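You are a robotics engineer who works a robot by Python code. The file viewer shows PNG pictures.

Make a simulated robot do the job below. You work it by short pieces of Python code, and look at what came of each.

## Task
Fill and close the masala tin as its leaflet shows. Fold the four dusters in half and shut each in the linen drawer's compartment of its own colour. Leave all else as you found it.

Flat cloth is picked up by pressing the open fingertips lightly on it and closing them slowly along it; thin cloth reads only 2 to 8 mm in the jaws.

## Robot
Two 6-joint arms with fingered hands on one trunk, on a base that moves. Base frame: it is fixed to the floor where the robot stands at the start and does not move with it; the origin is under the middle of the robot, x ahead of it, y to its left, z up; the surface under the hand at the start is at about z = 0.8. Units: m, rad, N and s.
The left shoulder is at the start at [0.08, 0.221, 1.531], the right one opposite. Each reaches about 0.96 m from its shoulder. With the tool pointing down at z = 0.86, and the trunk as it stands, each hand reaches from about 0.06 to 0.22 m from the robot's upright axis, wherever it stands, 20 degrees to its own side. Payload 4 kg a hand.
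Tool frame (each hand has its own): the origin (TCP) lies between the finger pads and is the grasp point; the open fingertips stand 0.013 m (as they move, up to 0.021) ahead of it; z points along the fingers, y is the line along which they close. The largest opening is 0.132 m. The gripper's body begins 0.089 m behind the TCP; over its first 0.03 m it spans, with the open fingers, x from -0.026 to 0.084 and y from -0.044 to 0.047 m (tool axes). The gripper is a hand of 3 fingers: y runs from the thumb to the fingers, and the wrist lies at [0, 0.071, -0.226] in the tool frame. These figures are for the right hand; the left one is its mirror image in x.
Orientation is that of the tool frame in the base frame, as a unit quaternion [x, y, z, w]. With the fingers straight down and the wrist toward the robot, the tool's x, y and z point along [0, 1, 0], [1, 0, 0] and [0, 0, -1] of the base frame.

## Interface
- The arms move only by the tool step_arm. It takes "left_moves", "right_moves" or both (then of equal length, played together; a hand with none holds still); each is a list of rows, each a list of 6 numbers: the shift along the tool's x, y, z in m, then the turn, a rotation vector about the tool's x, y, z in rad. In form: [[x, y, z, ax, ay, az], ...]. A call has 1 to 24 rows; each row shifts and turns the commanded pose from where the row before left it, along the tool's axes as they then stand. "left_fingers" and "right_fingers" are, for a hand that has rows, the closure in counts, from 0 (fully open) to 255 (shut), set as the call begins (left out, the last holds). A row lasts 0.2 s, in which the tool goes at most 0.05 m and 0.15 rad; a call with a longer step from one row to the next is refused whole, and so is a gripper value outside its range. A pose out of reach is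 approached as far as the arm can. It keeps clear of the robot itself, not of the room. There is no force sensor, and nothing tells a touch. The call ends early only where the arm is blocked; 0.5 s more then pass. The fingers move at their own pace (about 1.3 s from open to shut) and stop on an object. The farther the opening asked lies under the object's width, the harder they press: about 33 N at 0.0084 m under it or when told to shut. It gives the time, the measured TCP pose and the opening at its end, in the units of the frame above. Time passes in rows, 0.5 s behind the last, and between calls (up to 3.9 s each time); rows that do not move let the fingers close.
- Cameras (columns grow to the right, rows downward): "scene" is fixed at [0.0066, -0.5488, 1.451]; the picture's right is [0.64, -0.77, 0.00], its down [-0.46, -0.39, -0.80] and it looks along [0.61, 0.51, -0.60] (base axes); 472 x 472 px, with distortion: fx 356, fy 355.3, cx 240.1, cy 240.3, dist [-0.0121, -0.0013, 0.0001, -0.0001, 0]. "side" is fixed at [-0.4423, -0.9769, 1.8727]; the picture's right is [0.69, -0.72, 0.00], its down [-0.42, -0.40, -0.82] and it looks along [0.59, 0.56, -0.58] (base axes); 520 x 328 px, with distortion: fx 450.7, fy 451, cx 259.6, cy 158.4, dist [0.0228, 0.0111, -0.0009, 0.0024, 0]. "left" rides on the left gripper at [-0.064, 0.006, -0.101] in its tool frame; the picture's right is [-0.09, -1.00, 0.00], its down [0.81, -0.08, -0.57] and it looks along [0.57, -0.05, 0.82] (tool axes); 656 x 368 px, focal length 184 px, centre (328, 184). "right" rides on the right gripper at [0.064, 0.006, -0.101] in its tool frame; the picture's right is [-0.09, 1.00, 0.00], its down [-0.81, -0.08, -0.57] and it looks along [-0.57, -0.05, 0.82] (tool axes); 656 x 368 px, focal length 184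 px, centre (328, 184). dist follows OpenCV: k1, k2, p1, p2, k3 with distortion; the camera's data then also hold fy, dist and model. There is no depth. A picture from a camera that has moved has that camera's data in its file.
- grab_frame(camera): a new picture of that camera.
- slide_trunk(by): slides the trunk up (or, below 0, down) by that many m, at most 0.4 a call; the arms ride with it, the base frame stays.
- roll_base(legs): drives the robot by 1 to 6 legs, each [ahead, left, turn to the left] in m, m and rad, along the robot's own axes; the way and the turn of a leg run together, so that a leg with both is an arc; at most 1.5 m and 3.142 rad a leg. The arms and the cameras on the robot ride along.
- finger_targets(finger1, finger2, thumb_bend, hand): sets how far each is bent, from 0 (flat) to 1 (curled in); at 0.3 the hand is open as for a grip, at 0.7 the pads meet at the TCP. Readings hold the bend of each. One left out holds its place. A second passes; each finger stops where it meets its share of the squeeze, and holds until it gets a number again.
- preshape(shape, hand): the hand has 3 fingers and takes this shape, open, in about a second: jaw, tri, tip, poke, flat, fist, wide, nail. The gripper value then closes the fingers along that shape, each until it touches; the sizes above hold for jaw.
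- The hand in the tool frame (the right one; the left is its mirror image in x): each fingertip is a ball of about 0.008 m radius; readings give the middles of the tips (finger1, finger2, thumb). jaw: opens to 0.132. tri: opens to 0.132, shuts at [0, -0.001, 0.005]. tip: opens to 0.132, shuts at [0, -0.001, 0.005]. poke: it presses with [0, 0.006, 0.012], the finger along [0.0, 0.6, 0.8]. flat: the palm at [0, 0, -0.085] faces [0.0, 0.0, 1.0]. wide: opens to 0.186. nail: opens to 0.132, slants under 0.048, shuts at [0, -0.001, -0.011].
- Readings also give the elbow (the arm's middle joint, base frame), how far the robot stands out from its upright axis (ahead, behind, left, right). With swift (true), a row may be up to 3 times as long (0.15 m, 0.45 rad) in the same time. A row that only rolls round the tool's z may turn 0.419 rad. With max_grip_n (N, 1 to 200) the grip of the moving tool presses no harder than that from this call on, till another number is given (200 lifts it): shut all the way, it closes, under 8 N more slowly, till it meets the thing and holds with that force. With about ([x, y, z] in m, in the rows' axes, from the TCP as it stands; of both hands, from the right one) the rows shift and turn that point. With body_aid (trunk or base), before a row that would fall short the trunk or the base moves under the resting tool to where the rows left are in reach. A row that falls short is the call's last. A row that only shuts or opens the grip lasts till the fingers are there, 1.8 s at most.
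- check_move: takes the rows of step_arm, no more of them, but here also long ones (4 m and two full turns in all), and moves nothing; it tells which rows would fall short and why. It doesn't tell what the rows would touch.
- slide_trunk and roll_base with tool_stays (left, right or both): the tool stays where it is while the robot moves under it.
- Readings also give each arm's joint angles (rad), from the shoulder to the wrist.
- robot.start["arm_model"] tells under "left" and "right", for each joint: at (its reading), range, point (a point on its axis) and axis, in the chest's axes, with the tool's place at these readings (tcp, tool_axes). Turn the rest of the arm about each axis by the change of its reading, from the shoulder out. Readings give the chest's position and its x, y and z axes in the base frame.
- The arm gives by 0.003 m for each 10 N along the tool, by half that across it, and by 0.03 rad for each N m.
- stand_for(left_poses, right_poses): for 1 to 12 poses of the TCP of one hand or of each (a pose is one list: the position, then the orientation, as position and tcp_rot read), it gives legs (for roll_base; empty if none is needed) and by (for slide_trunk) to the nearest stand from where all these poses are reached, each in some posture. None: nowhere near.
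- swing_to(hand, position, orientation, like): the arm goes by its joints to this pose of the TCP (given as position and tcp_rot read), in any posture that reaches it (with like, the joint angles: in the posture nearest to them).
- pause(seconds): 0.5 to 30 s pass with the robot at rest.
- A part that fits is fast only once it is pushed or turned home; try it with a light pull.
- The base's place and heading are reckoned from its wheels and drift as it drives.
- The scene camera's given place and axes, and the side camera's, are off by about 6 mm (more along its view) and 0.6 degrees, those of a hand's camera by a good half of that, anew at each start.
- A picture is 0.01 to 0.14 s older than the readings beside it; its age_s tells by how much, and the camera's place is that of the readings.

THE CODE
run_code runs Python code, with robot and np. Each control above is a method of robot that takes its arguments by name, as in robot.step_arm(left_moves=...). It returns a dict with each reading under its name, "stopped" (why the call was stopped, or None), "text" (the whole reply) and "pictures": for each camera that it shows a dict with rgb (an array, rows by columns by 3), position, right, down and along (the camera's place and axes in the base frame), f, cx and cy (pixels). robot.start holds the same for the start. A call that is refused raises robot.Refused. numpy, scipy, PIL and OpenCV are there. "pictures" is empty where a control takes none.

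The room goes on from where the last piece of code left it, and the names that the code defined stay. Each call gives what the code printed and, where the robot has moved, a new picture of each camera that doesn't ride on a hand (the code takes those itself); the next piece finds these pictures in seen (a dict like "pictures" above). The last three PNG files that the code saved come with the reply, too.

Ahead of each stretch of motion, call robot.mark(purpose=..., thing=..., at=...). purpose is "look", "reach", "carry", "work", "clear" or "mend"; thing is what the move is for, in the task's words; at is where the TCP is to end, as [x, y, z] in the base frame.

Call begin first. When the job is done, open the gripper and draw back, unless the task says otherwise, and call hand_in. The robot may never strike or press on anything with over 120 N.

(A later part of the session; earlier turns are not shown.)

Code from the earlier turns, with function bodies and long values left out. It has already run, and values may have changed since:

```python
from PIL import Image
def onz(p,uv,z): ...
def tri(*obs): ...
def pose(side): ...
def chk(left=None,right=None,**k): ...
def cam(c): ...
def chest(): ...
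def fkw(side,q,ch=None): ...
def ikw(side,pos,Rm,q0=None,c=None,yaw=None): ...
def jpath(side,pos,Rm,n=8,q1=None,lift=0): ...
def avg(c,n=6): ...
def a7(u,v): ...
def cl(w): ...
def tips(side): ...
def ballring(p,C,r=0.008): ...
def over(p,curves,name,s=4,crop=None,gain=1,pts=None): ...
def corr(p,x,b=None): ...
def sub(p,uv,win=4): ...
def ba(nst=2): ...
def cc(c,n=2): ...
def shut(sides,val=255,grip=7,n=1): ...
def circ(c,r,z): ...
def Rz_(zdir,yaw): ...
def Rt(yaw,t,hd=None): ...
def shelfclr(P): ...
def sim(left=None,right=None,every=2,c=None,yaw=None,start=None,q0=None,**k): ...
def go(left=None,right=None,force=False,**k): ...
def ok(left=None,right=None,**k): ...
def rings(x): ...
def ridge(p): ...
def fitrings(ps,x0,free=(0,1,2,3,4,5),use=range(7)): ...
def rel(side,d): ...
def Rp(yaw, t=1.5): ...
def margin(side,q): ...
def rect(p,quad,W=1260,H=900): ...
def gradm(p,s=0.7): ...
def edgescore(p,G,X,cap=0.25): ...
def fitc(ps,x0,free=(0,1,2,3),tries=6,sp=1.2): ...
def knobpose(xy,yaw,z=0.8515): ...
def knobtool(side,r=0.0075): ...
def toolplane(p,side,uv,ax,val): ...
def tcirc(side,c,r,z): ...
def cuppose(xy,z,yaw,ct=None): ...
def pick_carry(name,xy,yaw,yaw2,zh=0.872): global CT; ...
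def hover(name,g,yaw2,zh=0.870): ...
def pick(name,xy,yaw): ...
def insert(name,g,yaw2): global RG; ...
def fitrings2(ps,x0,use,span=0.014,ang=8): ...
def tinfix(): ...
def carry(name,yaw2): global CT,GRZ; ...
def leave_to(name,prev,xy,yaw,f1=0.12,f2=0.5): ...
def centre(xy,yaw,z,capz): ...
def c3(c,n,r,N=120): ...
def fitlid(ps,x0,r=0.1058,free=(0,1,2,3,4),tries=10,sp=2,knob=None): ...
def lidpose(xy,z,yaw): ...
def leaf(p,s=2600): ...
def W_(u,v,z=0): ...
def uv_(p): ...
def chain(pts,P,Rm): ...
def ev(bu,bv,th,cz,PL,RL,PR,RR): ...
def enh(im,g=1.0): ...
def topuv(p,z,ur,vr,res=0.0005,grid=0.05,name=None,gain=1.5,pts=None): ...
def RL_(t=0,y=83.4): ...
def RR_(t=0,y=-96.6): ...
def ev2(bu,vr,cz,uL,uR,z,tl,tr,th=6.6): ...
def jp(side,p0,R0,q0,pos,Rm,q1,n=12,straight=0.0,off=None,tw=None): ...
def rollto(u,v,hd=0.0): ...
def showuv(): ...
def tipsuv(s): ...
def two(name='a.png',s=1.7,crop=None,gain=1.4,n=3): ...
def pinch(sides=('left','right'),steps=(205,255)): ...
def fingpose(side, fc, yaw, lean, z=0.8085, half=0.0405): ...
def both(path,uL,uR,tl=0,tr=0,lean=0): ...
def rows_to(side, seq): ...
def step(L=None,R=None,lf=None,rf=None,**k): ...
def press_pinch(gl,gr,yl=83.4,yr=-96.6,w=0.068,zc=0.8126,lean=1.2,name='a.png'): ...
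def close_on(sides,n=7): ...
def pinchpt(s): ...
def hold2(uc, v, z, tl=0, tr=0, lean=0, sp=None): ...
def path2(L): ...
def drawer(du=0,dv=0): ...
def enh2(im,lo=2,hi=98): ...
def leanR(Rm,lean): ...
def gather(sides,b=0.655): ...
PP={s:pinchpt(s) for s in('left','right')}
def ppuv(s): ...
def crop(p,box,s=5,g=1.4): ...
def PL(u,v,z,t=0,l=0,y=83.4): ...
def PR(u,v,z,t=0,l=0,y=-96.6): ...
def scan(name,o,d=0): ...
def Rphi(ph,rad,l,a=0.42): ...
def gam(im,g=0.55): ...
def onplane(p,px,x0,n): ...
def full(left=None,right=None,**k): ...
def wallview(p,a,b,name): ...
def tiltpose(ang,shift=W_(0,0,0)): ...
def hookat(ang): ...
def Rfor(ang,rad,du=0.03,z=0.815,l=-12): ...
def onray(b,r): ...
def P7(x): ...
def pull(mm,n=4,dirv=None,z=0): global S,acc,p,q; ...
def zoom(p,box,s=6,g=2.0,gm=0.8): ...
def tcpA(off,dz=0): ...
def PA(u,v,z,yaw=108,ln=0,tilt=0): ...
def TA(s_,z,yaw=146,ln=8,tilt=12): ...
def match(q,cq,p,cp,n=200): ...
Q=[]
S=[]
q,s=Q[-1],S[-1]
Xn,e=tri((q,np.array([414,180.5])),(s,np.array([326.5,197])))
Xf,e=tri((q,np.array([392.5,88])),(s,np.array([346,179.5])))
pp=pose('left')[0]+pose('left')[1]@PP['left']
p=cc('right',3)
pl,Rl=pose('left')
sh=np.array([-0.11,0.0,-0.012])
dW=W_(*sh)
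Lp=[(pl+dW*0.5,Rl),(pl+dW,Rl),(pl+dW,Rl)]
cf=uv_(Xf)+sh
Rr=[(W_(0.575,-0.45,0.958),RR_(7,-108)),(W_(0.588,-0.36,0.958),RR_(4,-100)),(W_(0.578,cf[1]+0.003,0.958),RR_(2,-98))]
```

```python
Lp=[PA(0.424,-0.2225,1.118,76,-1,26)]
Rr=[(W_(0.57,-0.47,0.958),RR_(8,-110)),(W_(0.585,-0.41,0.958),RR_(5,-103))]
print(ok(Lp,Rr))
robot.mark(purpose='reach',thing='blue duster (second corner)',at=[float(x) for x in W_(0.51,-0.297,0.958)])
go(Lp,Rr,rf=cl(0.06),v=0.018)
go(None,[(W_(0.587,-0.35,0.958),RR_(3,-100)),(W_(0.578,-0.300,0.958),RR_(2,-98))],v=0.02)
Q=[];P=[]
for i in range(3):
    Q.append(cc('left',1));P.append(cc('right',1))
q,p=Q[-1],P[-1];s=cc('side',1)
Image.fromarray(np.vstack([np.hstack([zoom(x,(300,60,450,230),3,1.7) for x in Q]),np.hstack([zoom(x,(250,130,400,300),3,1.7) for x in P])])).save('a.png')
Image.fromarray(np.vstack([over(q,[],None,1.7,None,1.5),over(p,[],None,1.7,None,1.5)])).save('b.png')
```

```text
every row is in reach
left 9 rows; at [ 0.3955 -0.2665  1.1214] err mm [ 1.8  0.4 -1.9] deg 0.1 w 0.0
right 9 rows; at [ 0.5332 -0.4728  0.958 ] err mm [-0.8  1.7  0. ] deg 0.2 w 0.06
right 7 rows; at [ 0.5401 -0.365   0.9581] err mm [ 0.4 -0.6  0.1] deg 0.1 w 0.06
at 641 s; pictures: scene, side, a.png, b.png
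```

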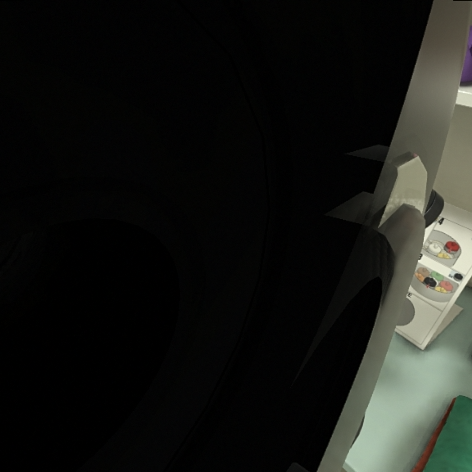

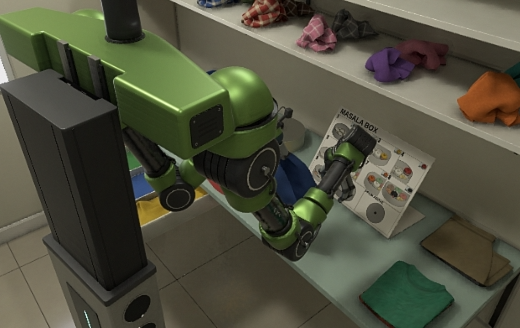

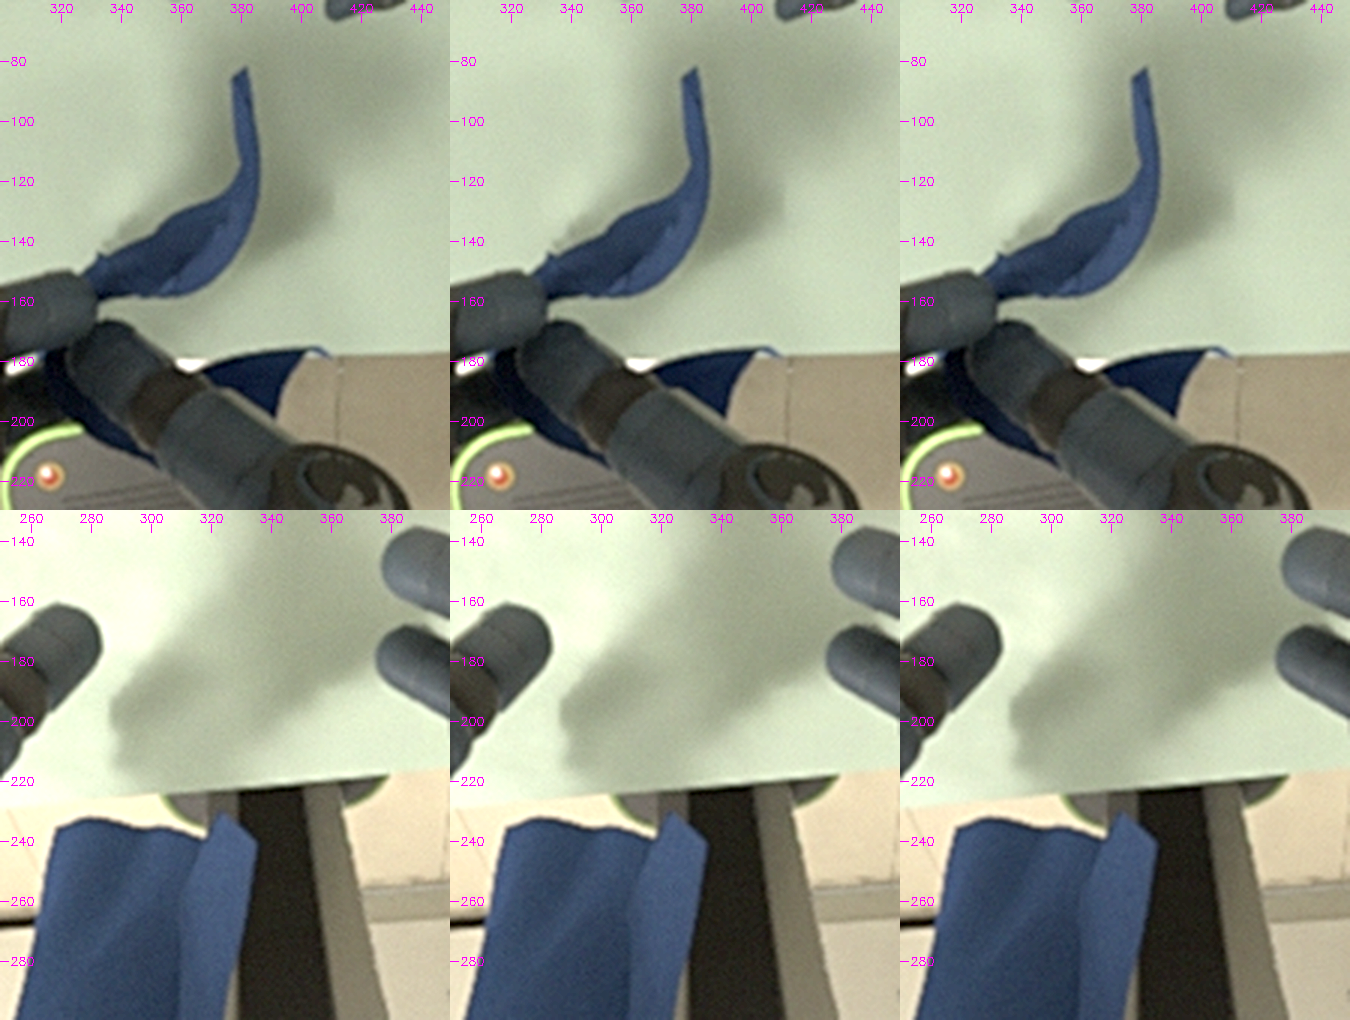

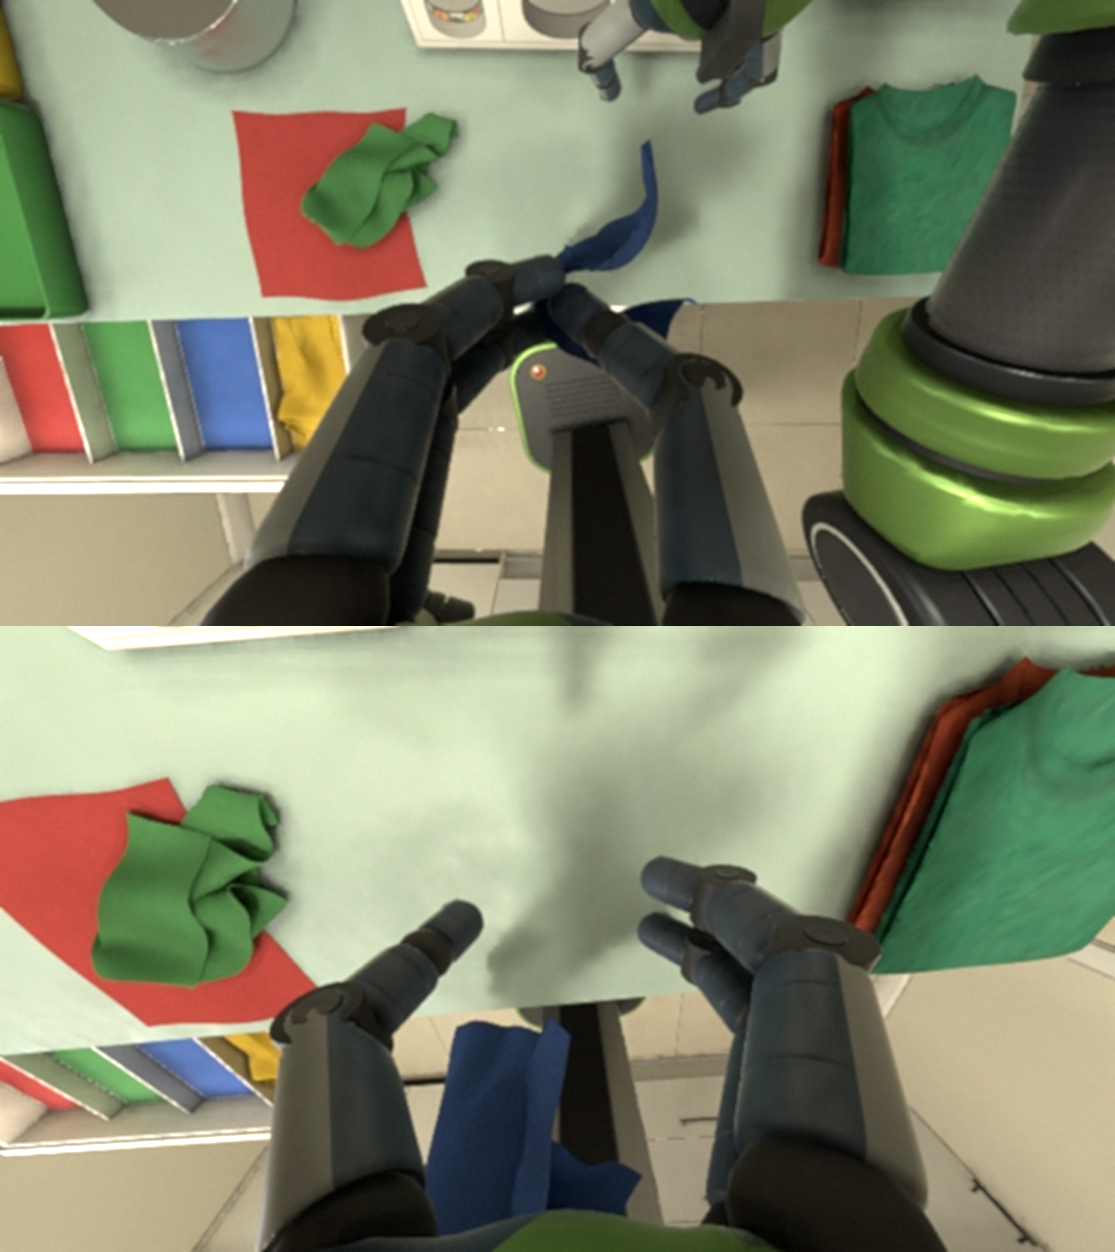

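```python
for a in [(382,82),(377,85)]:
    for b in [(335,241),(323,230)]:
        X,e=tri((q,np.array(a,float)),(p,np.array(b,float)));print(a,b,uv_(X),e)
match(q,[(384,95),(386,110),(385,125)],p,[(335,241),(331,260),(327,280),(324,300),(320,330),(318,350)])
Image.fromarray(np.hstack([zoom(q,(350,65,410,145),9,1.9),zoom(p,(295,215,355,295),9,1.9)])).save('a.png')
```

```text
(382, 82) (335, 241) [ 0.5325 -0.2955  0.971 ] [array([3.7, 0.4]), array([-6.8, -1.3])]
(382, 82) (323, 230) [ 0.5355 -0.2921  0.9644] [array([-0., -0.]), array([0.1, 0. ])]
(377, 85) (335, 241) [ 0.5297 -0.2925  0.9679] [array([5.8, 0.6]), array([-10.5,  -1.7])]
(377, 85) (323, 230) [ 0.5326 -0.2889  0.9606] [array([1.9, 0.4]), array([-3.5, -0.7])]
(384, 95) [331. 260.] [ 0.5154 -0.2943  0.9747] 3.5
(386, 110) [318. 350.] [ 0.4871 -0.2842  1.0188] 1.1
(385, 125) [318. 350.] [ 0.4717 -0.2831  1.0151] 4.9
at 641 s; pictures: a.png
```

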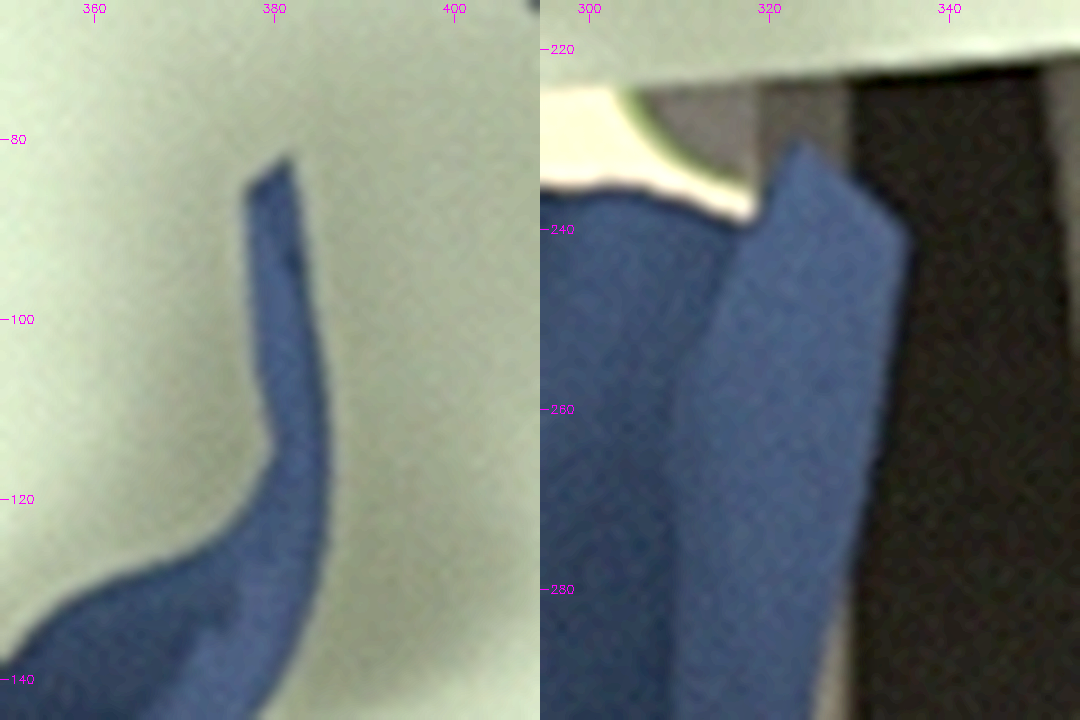

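```python
go(None,[(W_(0.545,-0.294,0.966),RR_(1,-97)),(W_(0.515,-0.294,0.968),RR_(1,-96.6))],v=0.016)
p0=cc('right',1);q0=cc('left',1)
close_on(['right'],n=5)
q,p=cc('left',1),cc('right',1)
Image.fromarray(np.vstack([np.hstack([zoom(x,(300,40,480,220),3,1.7) for x in (q0,q)]),np.hstack([zoom(x,(240,120,420,300),3,1.7) for x in (p0,p)])])).save('a.png')
```

```text
right 6 rows; at [ 0.4779 -0.352   0.9672] err mm [ 0.1 -0.8 -0.8] deg 0.2 w 0.06
right t 645.7 w 0.0 z 0.9674 [[0.0121, 0.003, 0.0046], [-0.0117, 0.005, 0.0055], [0.0001, -0.0045, 0.0043]]
at 647 s; pictures: scene, side, a.png
```

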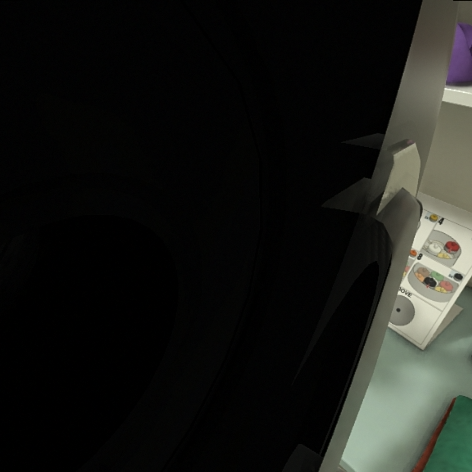

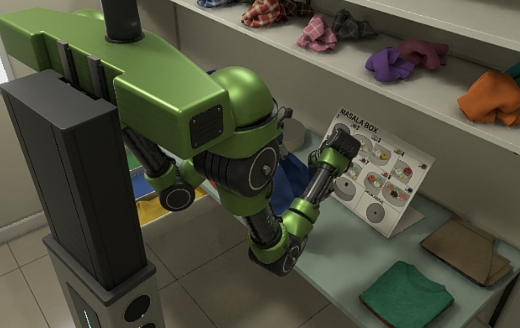

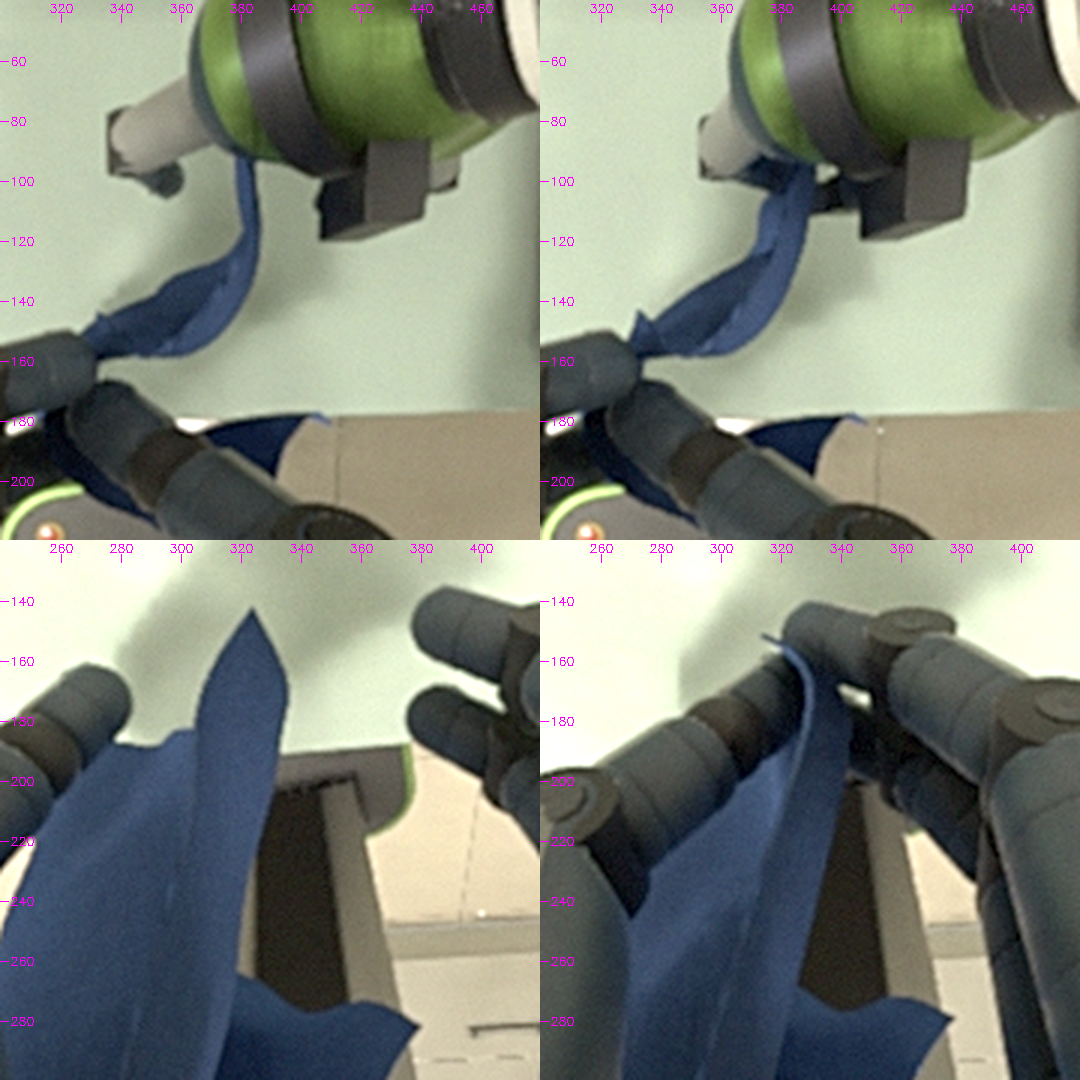

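```python
PP['right']=pinchpt('right');SP=0.20
a,b=hold2(0.52,-0.25,1.06,28,28)
Lp=[PL(0.42,-0.235,1.09,27,0,80),a];Rr=[PR(0.585,-0.275,1.0,14),b]
print(ok(Lp,Rr));sim(Lp,Rr,every=3)
```

```text
every row is in reach
l 0 [ 0.396 -0.266  1.121] q [-0.47  0.27  2.33  0.6  -1.99  2.01] e 0.000 wr [ 0.31 -0.19  1.33] el [ 0.12 -0.1   1.06] shelf 0.268
l 3 [ 0.388 -0.279  1.095] q [-0.51  0.17  2.33  0.54 -1.83  2.02] e 0.000 wr [ 0.3 -0.2  1.3] el [ 0.09 -0.09  1.04] shelf 0.284
l 6 [ 0.386 -0.294  1.065] q [-0.56  0.1   2.3   0.48 -1.68  2.02] e 0.000 wr [ 0.29 -0.21  1.26] el [ 0.06 -0.08  1.04] shelf 0.299
r 0 [ 0.478 -0.352  0.967] q [-0.11  0.27  1.82  0.68 -1.8   2.09] e 0.000 wr [ 0.47 -0.42  1.19] el [ 0.15 -0.47  1.06] shelf 0.160
r 3 [ 0.549 -0.34   1.006] q [-0.13  0.36  1.79  0.6  -1.67  1.98] e 0.000 wr [ 0.49 -0.4   1.22] el [ 0.18 -0.46  1.07] shelf 0.126
r 6 [ 0.585 -0.32   1.064] q [-0.2   0.39  1.86  0.5  -1.57  1.93] e 0.000 wr [ 0.47 -0.38  1.26] el [ 0.19 -0.45  1.07] shelf 0.123
arm-arm [0.19 0.18 0.17 0.16 0.14 0.13 0.12]
at 647 s; pictures: scene, side
```

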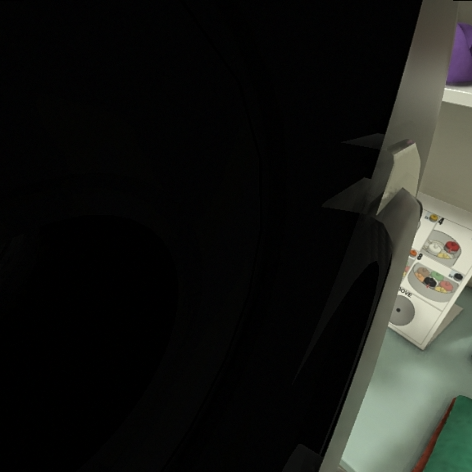

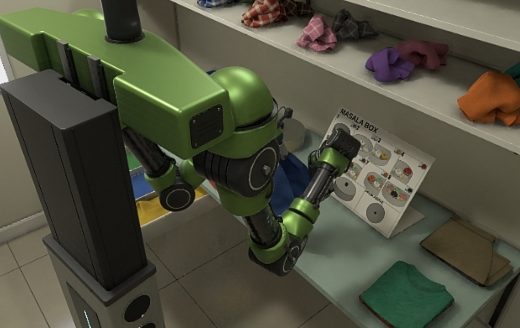

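```python
def H2(uc,v,z,tl,tr,ll=8,lr=-10,sp=None):
    sp=SP if sp is None else sp
    return PL(uc-sp/2,v,z,tl,ll),PR(uc+sp/2,v,z,tr,lr)
def P2(L):
    P=[H2(*x) for x in L];return [x[0] for x in P],[x[1] for x in P]
a,b=H2(0.52,-0.22,1.06,28,26)
Lp=[PL(0.42,-0.222,1.09,27,4,80),a];Rr=[PR(0.585,-0.26,1.0,14,-5),b]
print(ok(Lp,Rr));sim(Lp,Rr,every=30)
l,r=P2([(0.52,-0.15,1.055,28,26),(0.52,-0.25,0.95,24,22),(0.52,-0.385,0.82,20,18)])
print(ok(Lp+l,Rr+r));sim(Lp+l,Rr+r,every=30)
l,r=P2([(0.52,-0.39,1.055,28,26),(0.52,-0.29,0.95,24,22),(0.52,-0.15,0.82,20,18)])
print(ok(Lp+l,Rr+r));sim(Lp+l,Rr+r,every=30)
```

```text
every row is in reach
l 0 [ 0.396 -0.266  1.121] q [-0.47  0.27  2.33  0.6  -1.99  2.01] e 0.000 wr [ 0.31 -0.19  1.33] el [ 0.12 -0.1   1.06] shelf 0.268
l 6 [ 0.39  -0.263  1.065] q [-0.39  0.03  2.34  0.69 -1.63  1.96] e 0.000 wr [ 0.3  -0.15  1.25] el [ 0.05 -0.06  1.03] shelf 0.299
r 0 [ 0.478 -0.352  0.967] q [-0.11  0.27  1.82  0.68 -1.8   2.09] e 0.000 wr [ 0.47 -0.42  1.19] el [ 0.15 -0.47  1.06] shelf 0.160
r 6 [ 0.588 -0.291  1.064] q [-0.18  0.39  1.83  0.64 -1.46  1.97] e 0.000 wr [ 0.48 -0.38  1.25] el [ 0.19 -0.45  1.07] shelf 0.122
arm-arm [0.19 0.19 0.18 0.18 0.17 0.17 0.17]
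every row is in reach
l 0 [ 0.396 -0.266  1.121] q [-0.47  0.27  2.33  0.6  -1.99  2.01] e 0.000 wr [ 0.31 -0.19  1.33] el [ 0.12 -0.1   1.06] shelf 0.268
l 16 [ 0.371 -0.427  0.825] q [-0.77  0.08  1.57  0.6  -0.95  1.9 ] e 0.000 wr [ 0.31 -0.32  1.03] el [ 0.05 -0.09  1.04] shelf 0.399
r 0 [ 0.478 -0.352  0.967] q [-0.11  0.27  1.82  0.68 -1.8   2.09] e 0.000 wr [ 0.47 -0.42  1.19] el [ 0.15 -0.47  1.06] shelf 0.160
r 16 [ 0.57  -0.455  0.824] q [ 0.18  0.26  1.34  0.89 -1.36  1.37] e 0.000 wr [ 0.49 -0.55  1.02] el [ 0.15 -0.51  1.05] shelf 0.287
arm-arm [0.19 0.19 0.18 0.18 0.17 0.17 0.18 0.18 0.18 0.17 0.17 0.17 0.16 0.16 0.15 0.15 0.15]
every row is in reach
l 0 [ 0.396 -0.266  1.121] q [-0.47  0.27  2.33  0.6  -1.99  2.01] e 0.000 wr [ 0.31 -0.19  1.33] el [ 0.12 -0.1   1.06] shelf 0.268
l 19 [ 0.398 -0.194  0.825] q [-0.16 -0.12  1.78  0.85 -1.37  1.42] e 0.000 wr [ 0.33 -0.09  1.03] el [-0.01 -0.05  1.03] shelf 0.399
r 0 [ 0.478 -0.352  0.967] q [-0.11  0.27  1.82  0.68 -1.8   2.09] e 0.000 wr [ 0.47 -0.42  1.19] el [ 0.15 -0.47  1.06] shelf 0.160
r 19 [ 0.597 -0.221  0.824] q [-0.28  0.41  1.1   0.79 -0.96  1.65] e 0.000 wr [ 0.52 -0.32  1.02] el [ 0.19 -0.43  1.08] shelf 0.287
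arm-arm [0.19 0.19 0.18 0.18 0.17 0.17 0.16 0.15 0.14 0.13 0.13 0.13 0.14 0.16 0.17 0.18 0.19 0.2  0.21 0.21]
at 647 s; pictures: scene, side
```

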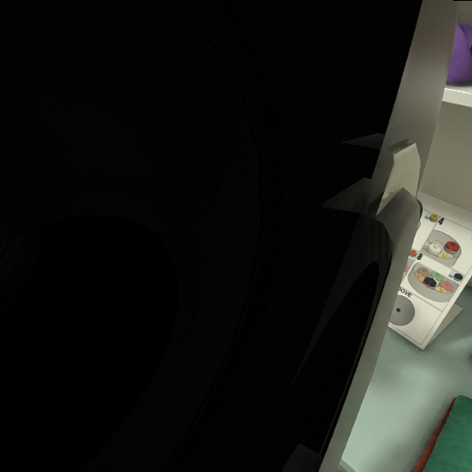

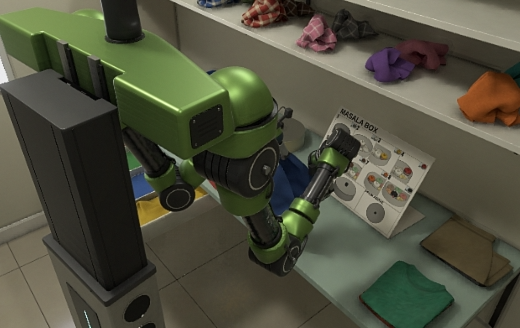

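```python
robot.mark(purpose='work',thing='blue duster (spread it)',at=[float(x) for x in b[0]])
go(Lp,Rr,v=0.02)
q,p=two(n=1,gain=1.6)
s=cc('side',1)
Image.fromarray(zoom(s,(240,100,420,290),4,1.5)).save('b.png')
print(ppuv('left'),ppuv('right'))
```

```text
left 10 rows; at [ 0.388  -0.2631  1.0657] err mm [-1.7  0.   1.1] deg 0.5 w 0.0
right 10 rows; at [ 0.5881 -0.2897  1.0642] err mm [-0.3  0.8 -0. ] deg 0.2 w 0.0
[ 0.4178 -0.2185  1.0619] [ 0.6195 -0.2197  1.0601]
at 652 s; pictures: scene, side, a.png, b.png
```

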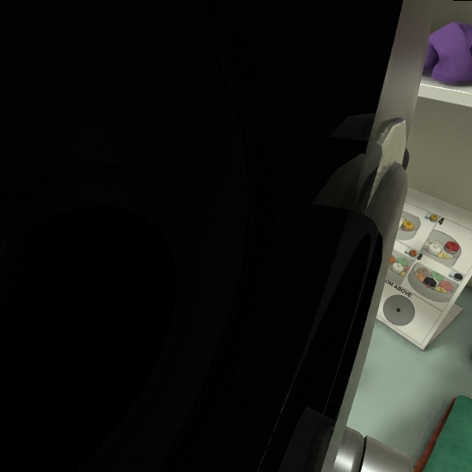

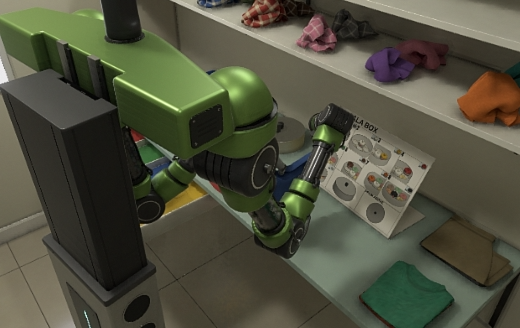

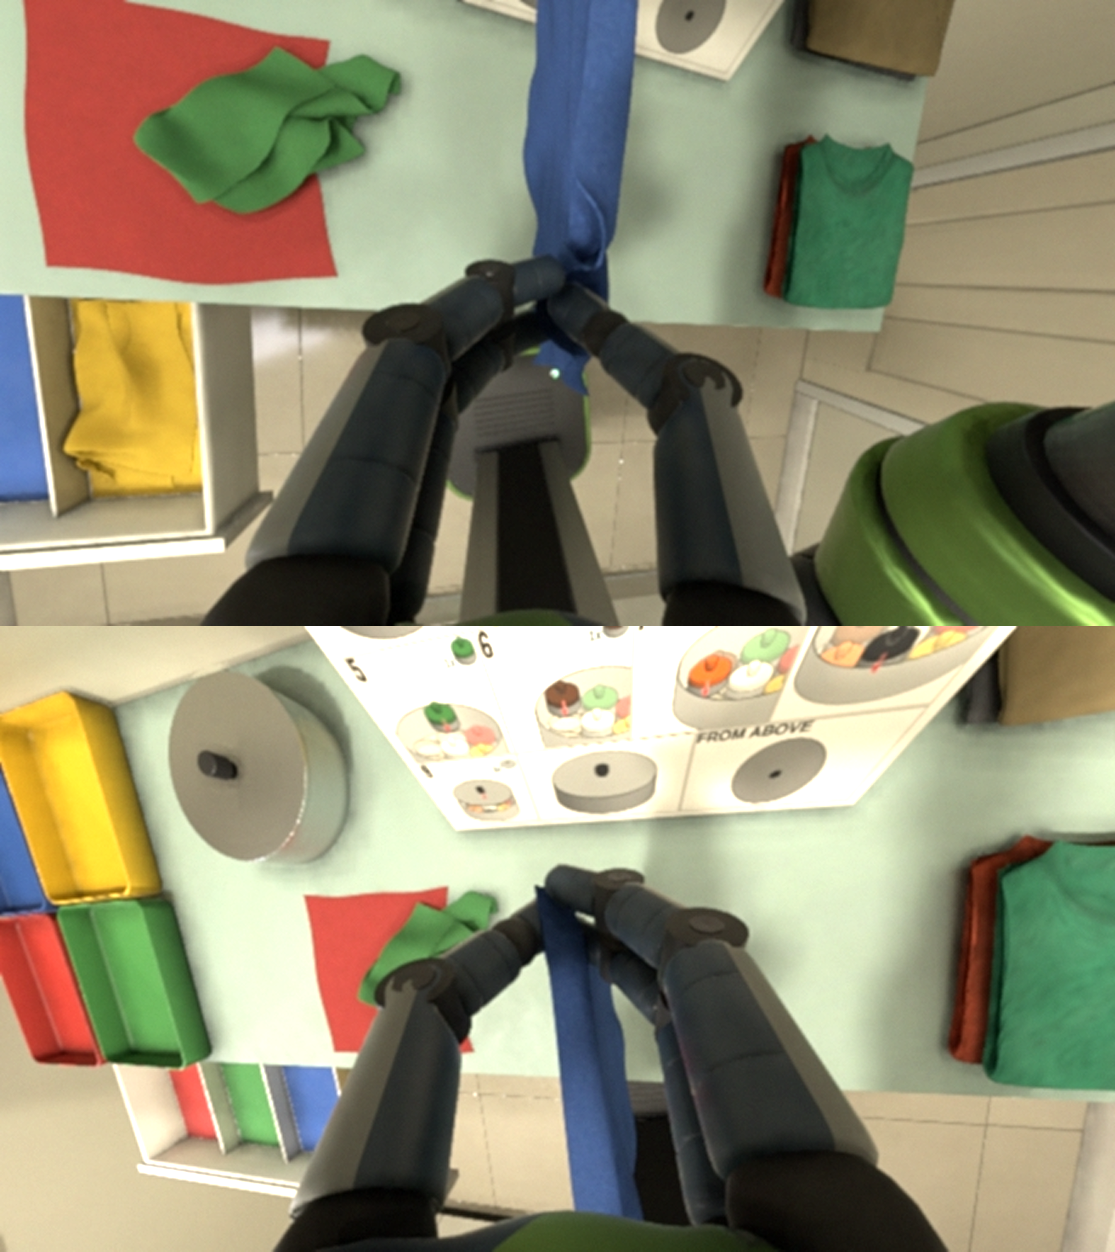

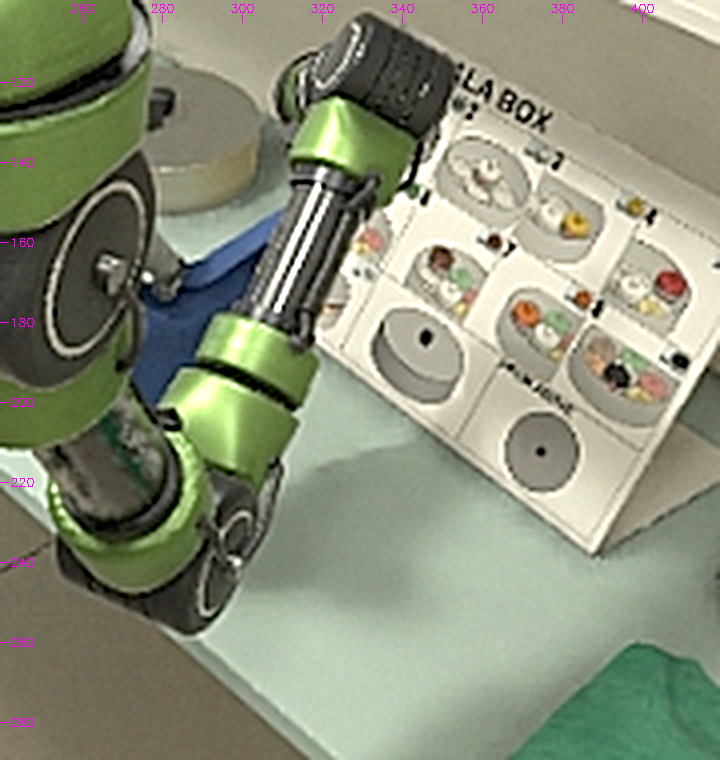

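```python
l0,r0=P2([(0.52,-0.13,1.058,27,25)])
l,r=P2([(0.52,-0.148,1.03,26,25,7,-10),(0.52,-0.19,0.995,25,24,6,-11),(0.52,-0.26,0.93,23,22,4,-13),(0.52,-0.33,0.865,20,19,2,-15),(0.52,-0.362,0.834,18,17,0,-16)])
print(ok(l0+l,r0+r));sim(l0+l,r0+r,every=30)
go(l0,r0,v=0.018)
go(l,r,v=0.022)
q,p=two(n=2,gain=1.6)
s=cc('side',2)
Image.fromarray(zoom(s,(240,130,420,290),4,1.5)).save('b.png')
print(ppuv('left'),ppuv('right'))
```

```text
every row is in reach
l 0 [ 0.388 -0.263  1.066] q [-0.39  0.03  2.34  0.68 -1.62  1.96] e 0.000 wr [ 0.29 -0.15  1.25] el [ 0.04 -0.06  1.03] shelf 0.301
l 12 [ 0.374 -0.405  0.839] q [-0.77  0.11  1.62  0.45 -1.11  1.99] e 0.000 wr [ 0.31 -0.33  1.05] el [ 0.06 -0.1   1.04] shelf 0.374
r 0 [ 0.588 -0.29   1.064] q [-0.18  0.39  1.83  0.64 -1.46  1.97] e 0.000 wr [ 0.48 -0.38  1.25] el [ 0.19 -0.45  1.07] shelf 0.122
r 12 [ 0.573 -0.432  0.838] q [ 0.18  0.27  1.33  0.99 -1.37  1.39] e 0.000 wr [ 0.49 -0.55  1.03] el [ 0.15 -0.51  1.05] shelf 0.283
arm-arm [0.17 0.17 0.18 0.19 0.18 0.18 0.17 0.17 0.16 0.16 0.16 0.15 0.15]
left 7 rows; at [ 0.4007 -0.1738  1.0612] err mm [ 0.6 -0.1 -1.5] deg 0.4 w 0.0
right 7 rows; at [ 0.5979 -0.201   1.0617] err mm [-0.9  0.2 -0.5] deg 0.1 w 0.0
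left 17 rows; at [ 0.3744 -0.4053  0.8405] err mm [ 0.2 -0.3  1.1] deg 0.3 w 0.0
right 17 rows; at [ 0.5738 -0.4334  0.8388] err mm [ 1.1 -1.2  0.5] deg 0.2 w 0.0
[ 0.42   -0.3617  0.8359] [ 0.6211 -0.3635  0.8345]
at 660 s; pictures: scene, side, a.png, b.png
```

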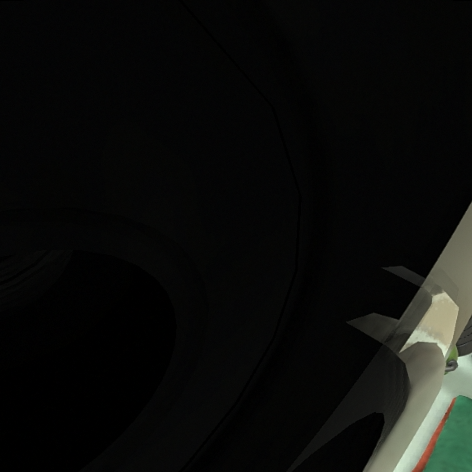

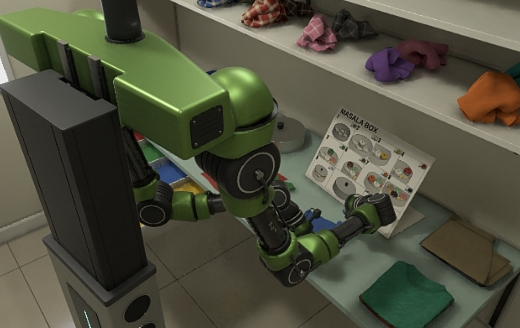

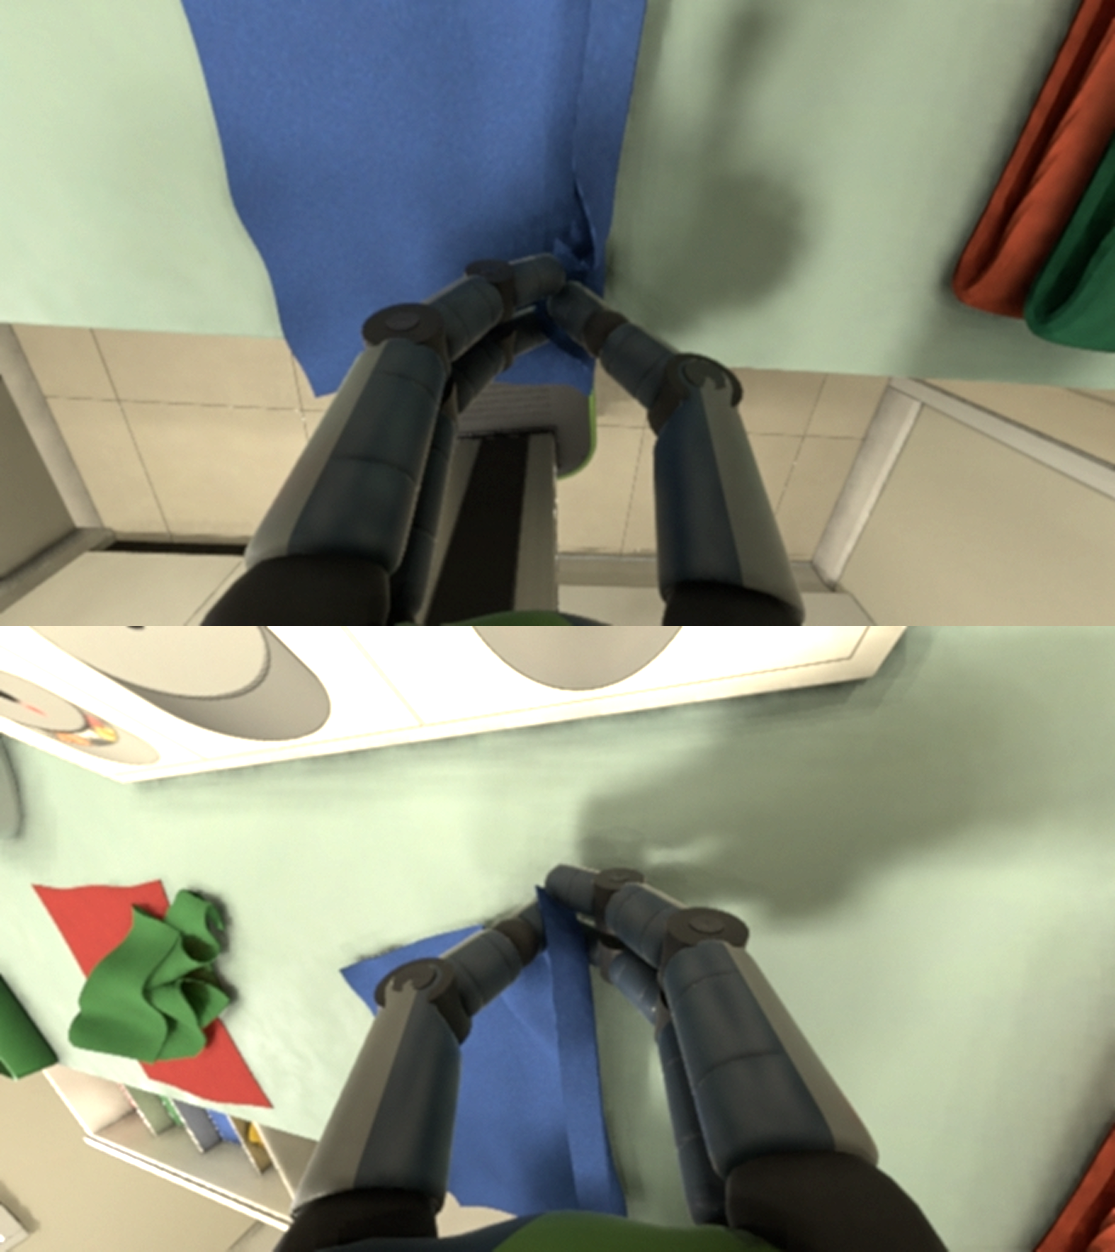

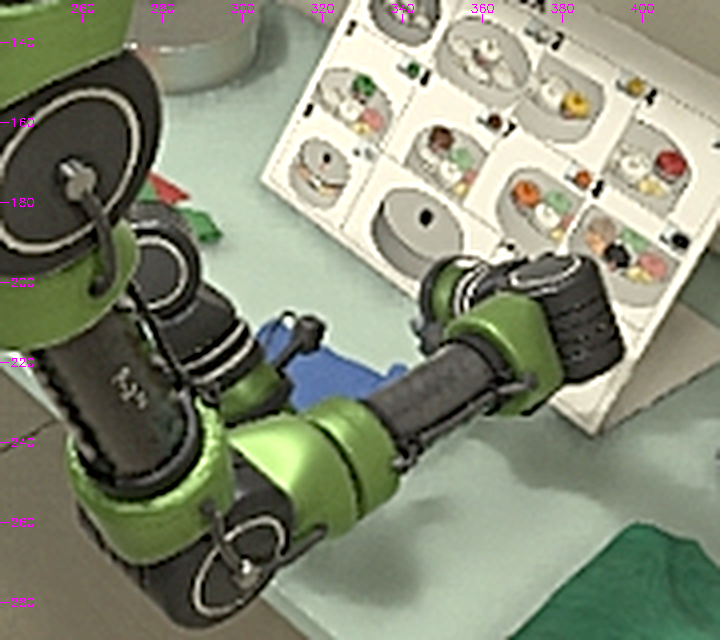

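```python
q,p=cc('left',3),cc('right',3)
a=topuv(q,0.802,(0.28,0.68),(-0.45,-0.10),res=0.0005,gain=1.7)
b=topuv(p,0.802,(0.28,0.68),(-0.45,-0.10),res=0.0005,gain=1.4)
Image.fromarray(np.hstack([a,b])).save('a.png')
for px in [(316,397),(232,195),(182,0),(588,395),(280,335)]: print(uv_(onz(q,np.array(px)/1.7,0.802)))
print(uv_(onz(p,np.array([342,970-626])/1.7,0.802)))
Image.fromarray(zoom(q,(280,90,400,260),6,2.0)).save('b.png')
```

```text
[ 0.3447 -0.2361  0.802 ]
[ 0.4466 -0.2134  0.802 ]
[ 0.5161 -0.2097  0.802 ]
[ 0.3575 -0.3847  0.802 ]
[ 0.3801 -0.223   0.802 ]
[ 0.5709 -0.1891  0.802 ]
at 660 s; pictures: a.png, b.png
```

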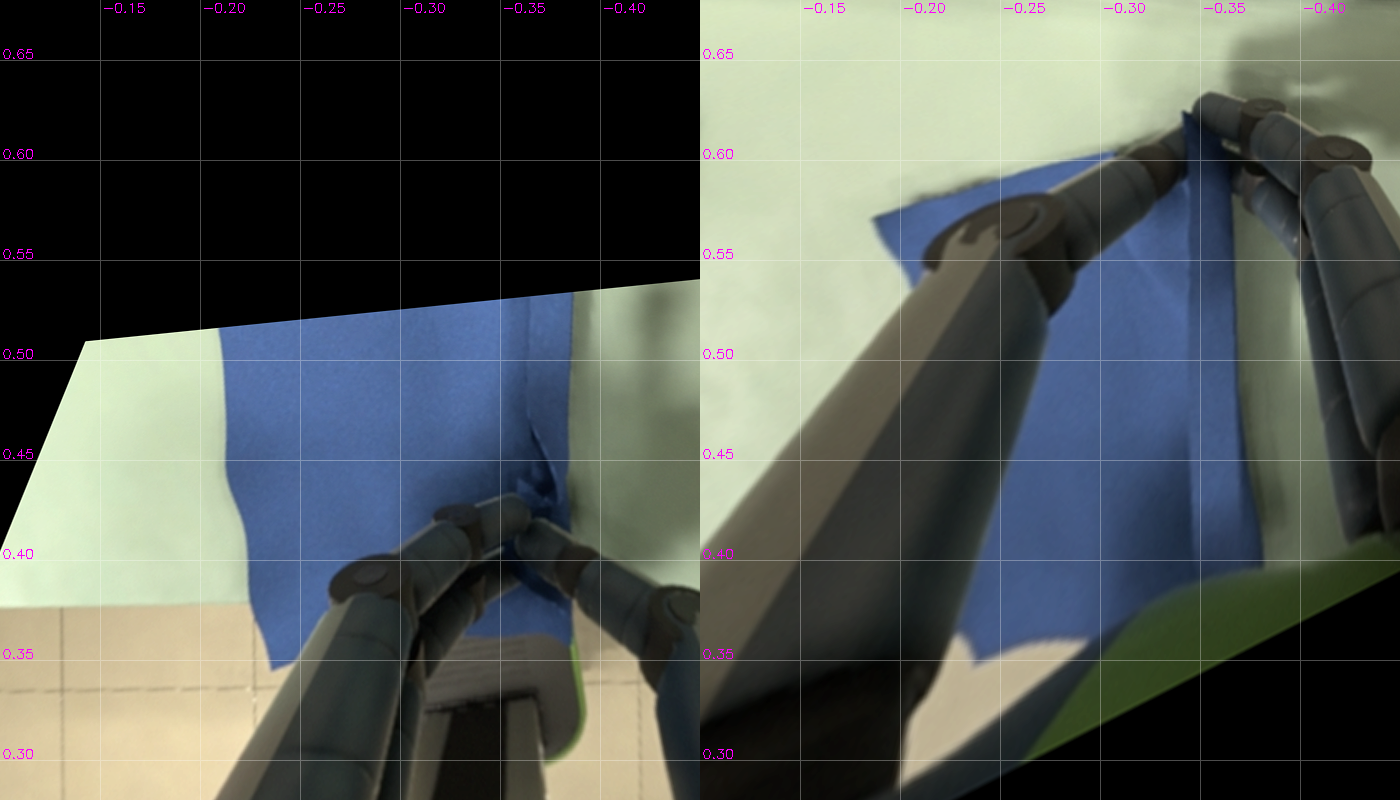

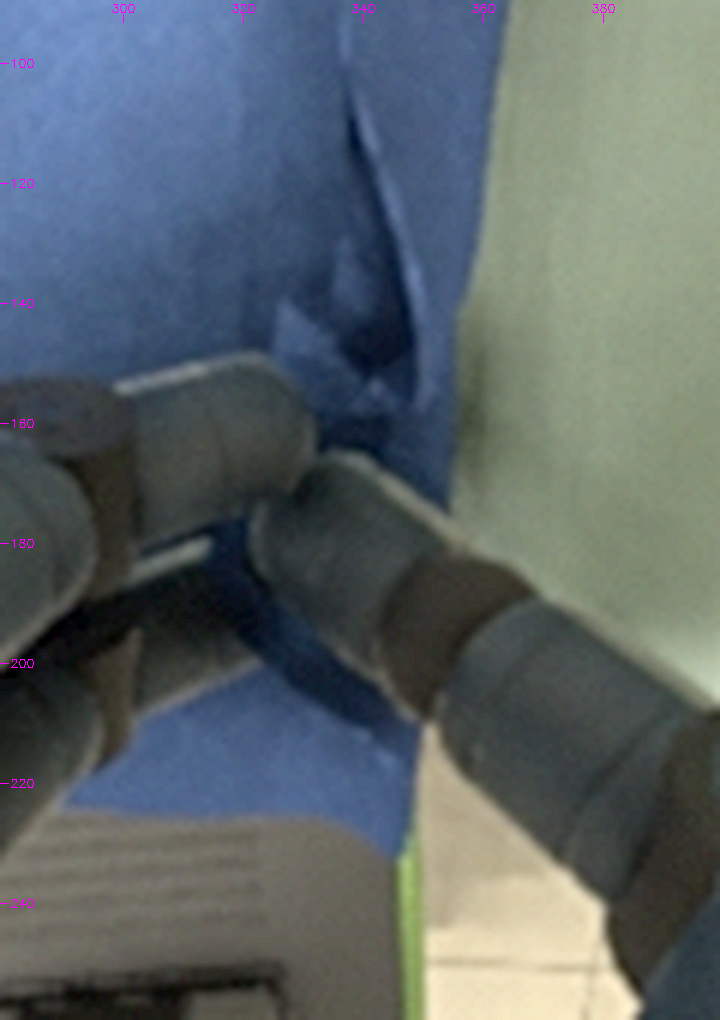

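```python
l=[PL(0.428,-0.392,0.829,16,-3),PL(0.438,-0.425,0.821,14,-6)]
r=[PR(0.629,-0.398,0.827,16,-18),PR(0.638,-0.437,0.820,15,-20)]
print(ok(l,r));sim(l,r,every=30)
go(l,r,v=0.016)
q,p=cc('left',3),cc('right',3)
a=topuv(q,0.802,(0.30,0.70),(-0.50,-0.15),res=0.0005,gain=1.7)
b=topuv(p,0.802,(0.30,0.70),(-0.50,-0.15),res=0.0005,gain=1.4)
Image.fromarray(np.hstack([a,b])).save('a.png')
Image.fromarray(np.hstack([zoom(q,(260,90,400,280),5,2.0),zoom(p,(260,130,400,320),5,1.8)])).save('b.png')
```

```text
every row is in reach
l 0 [ 0.374 -0.405  0.84 ] q [-0.77  0.11  1.62  0.45 -1.12  2.  ] e 0.000 wr [ 0.31 -0.33  1.06] el [ 0.06 -0.1   1.04] shelf 0.373
l 4 [ 0.385 -0.47   0.827] q [-0.87  0.33  1.32  0.35 -1.11  2.11] e 0.000 wr [ 0.34 -0.42  1.05] el [ 0.1  -0.16  1.06] shelf 0.350
r 0 [ 0.574 -0.433  0.839] q [ 0.18  0.28  1.32  1.   -1.37  1.39] e 0.000 wr [ 0.49 -0.55  1.03] el [ 0.15 -0.51  1.06] shelf 0.282
r 4 [ 0.582 -0.509  0.824] q [ 0.35  0.39  1.09  1.08 -1.49  1.23] e 0.000 wr [ 0.51 -0.64  1.  ] el [ 0.19 -0.54  1.07] shelf 0.298
arm-arm [0.15 0.15 0.14 0.14 0.14]
left 7 rows; at [ 0.3832 -0.4721  0.8271] err mm [-1.9 -1.9  0.3] deg 0.1 w 0.0
right 7 rows; at [ 0.5813 -0.5081  0.8245] err mm [-0.8  1.   0.2] deg 0.3 w 0.0
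at 662 s; pictures: scene, side, a.png, b.png
```

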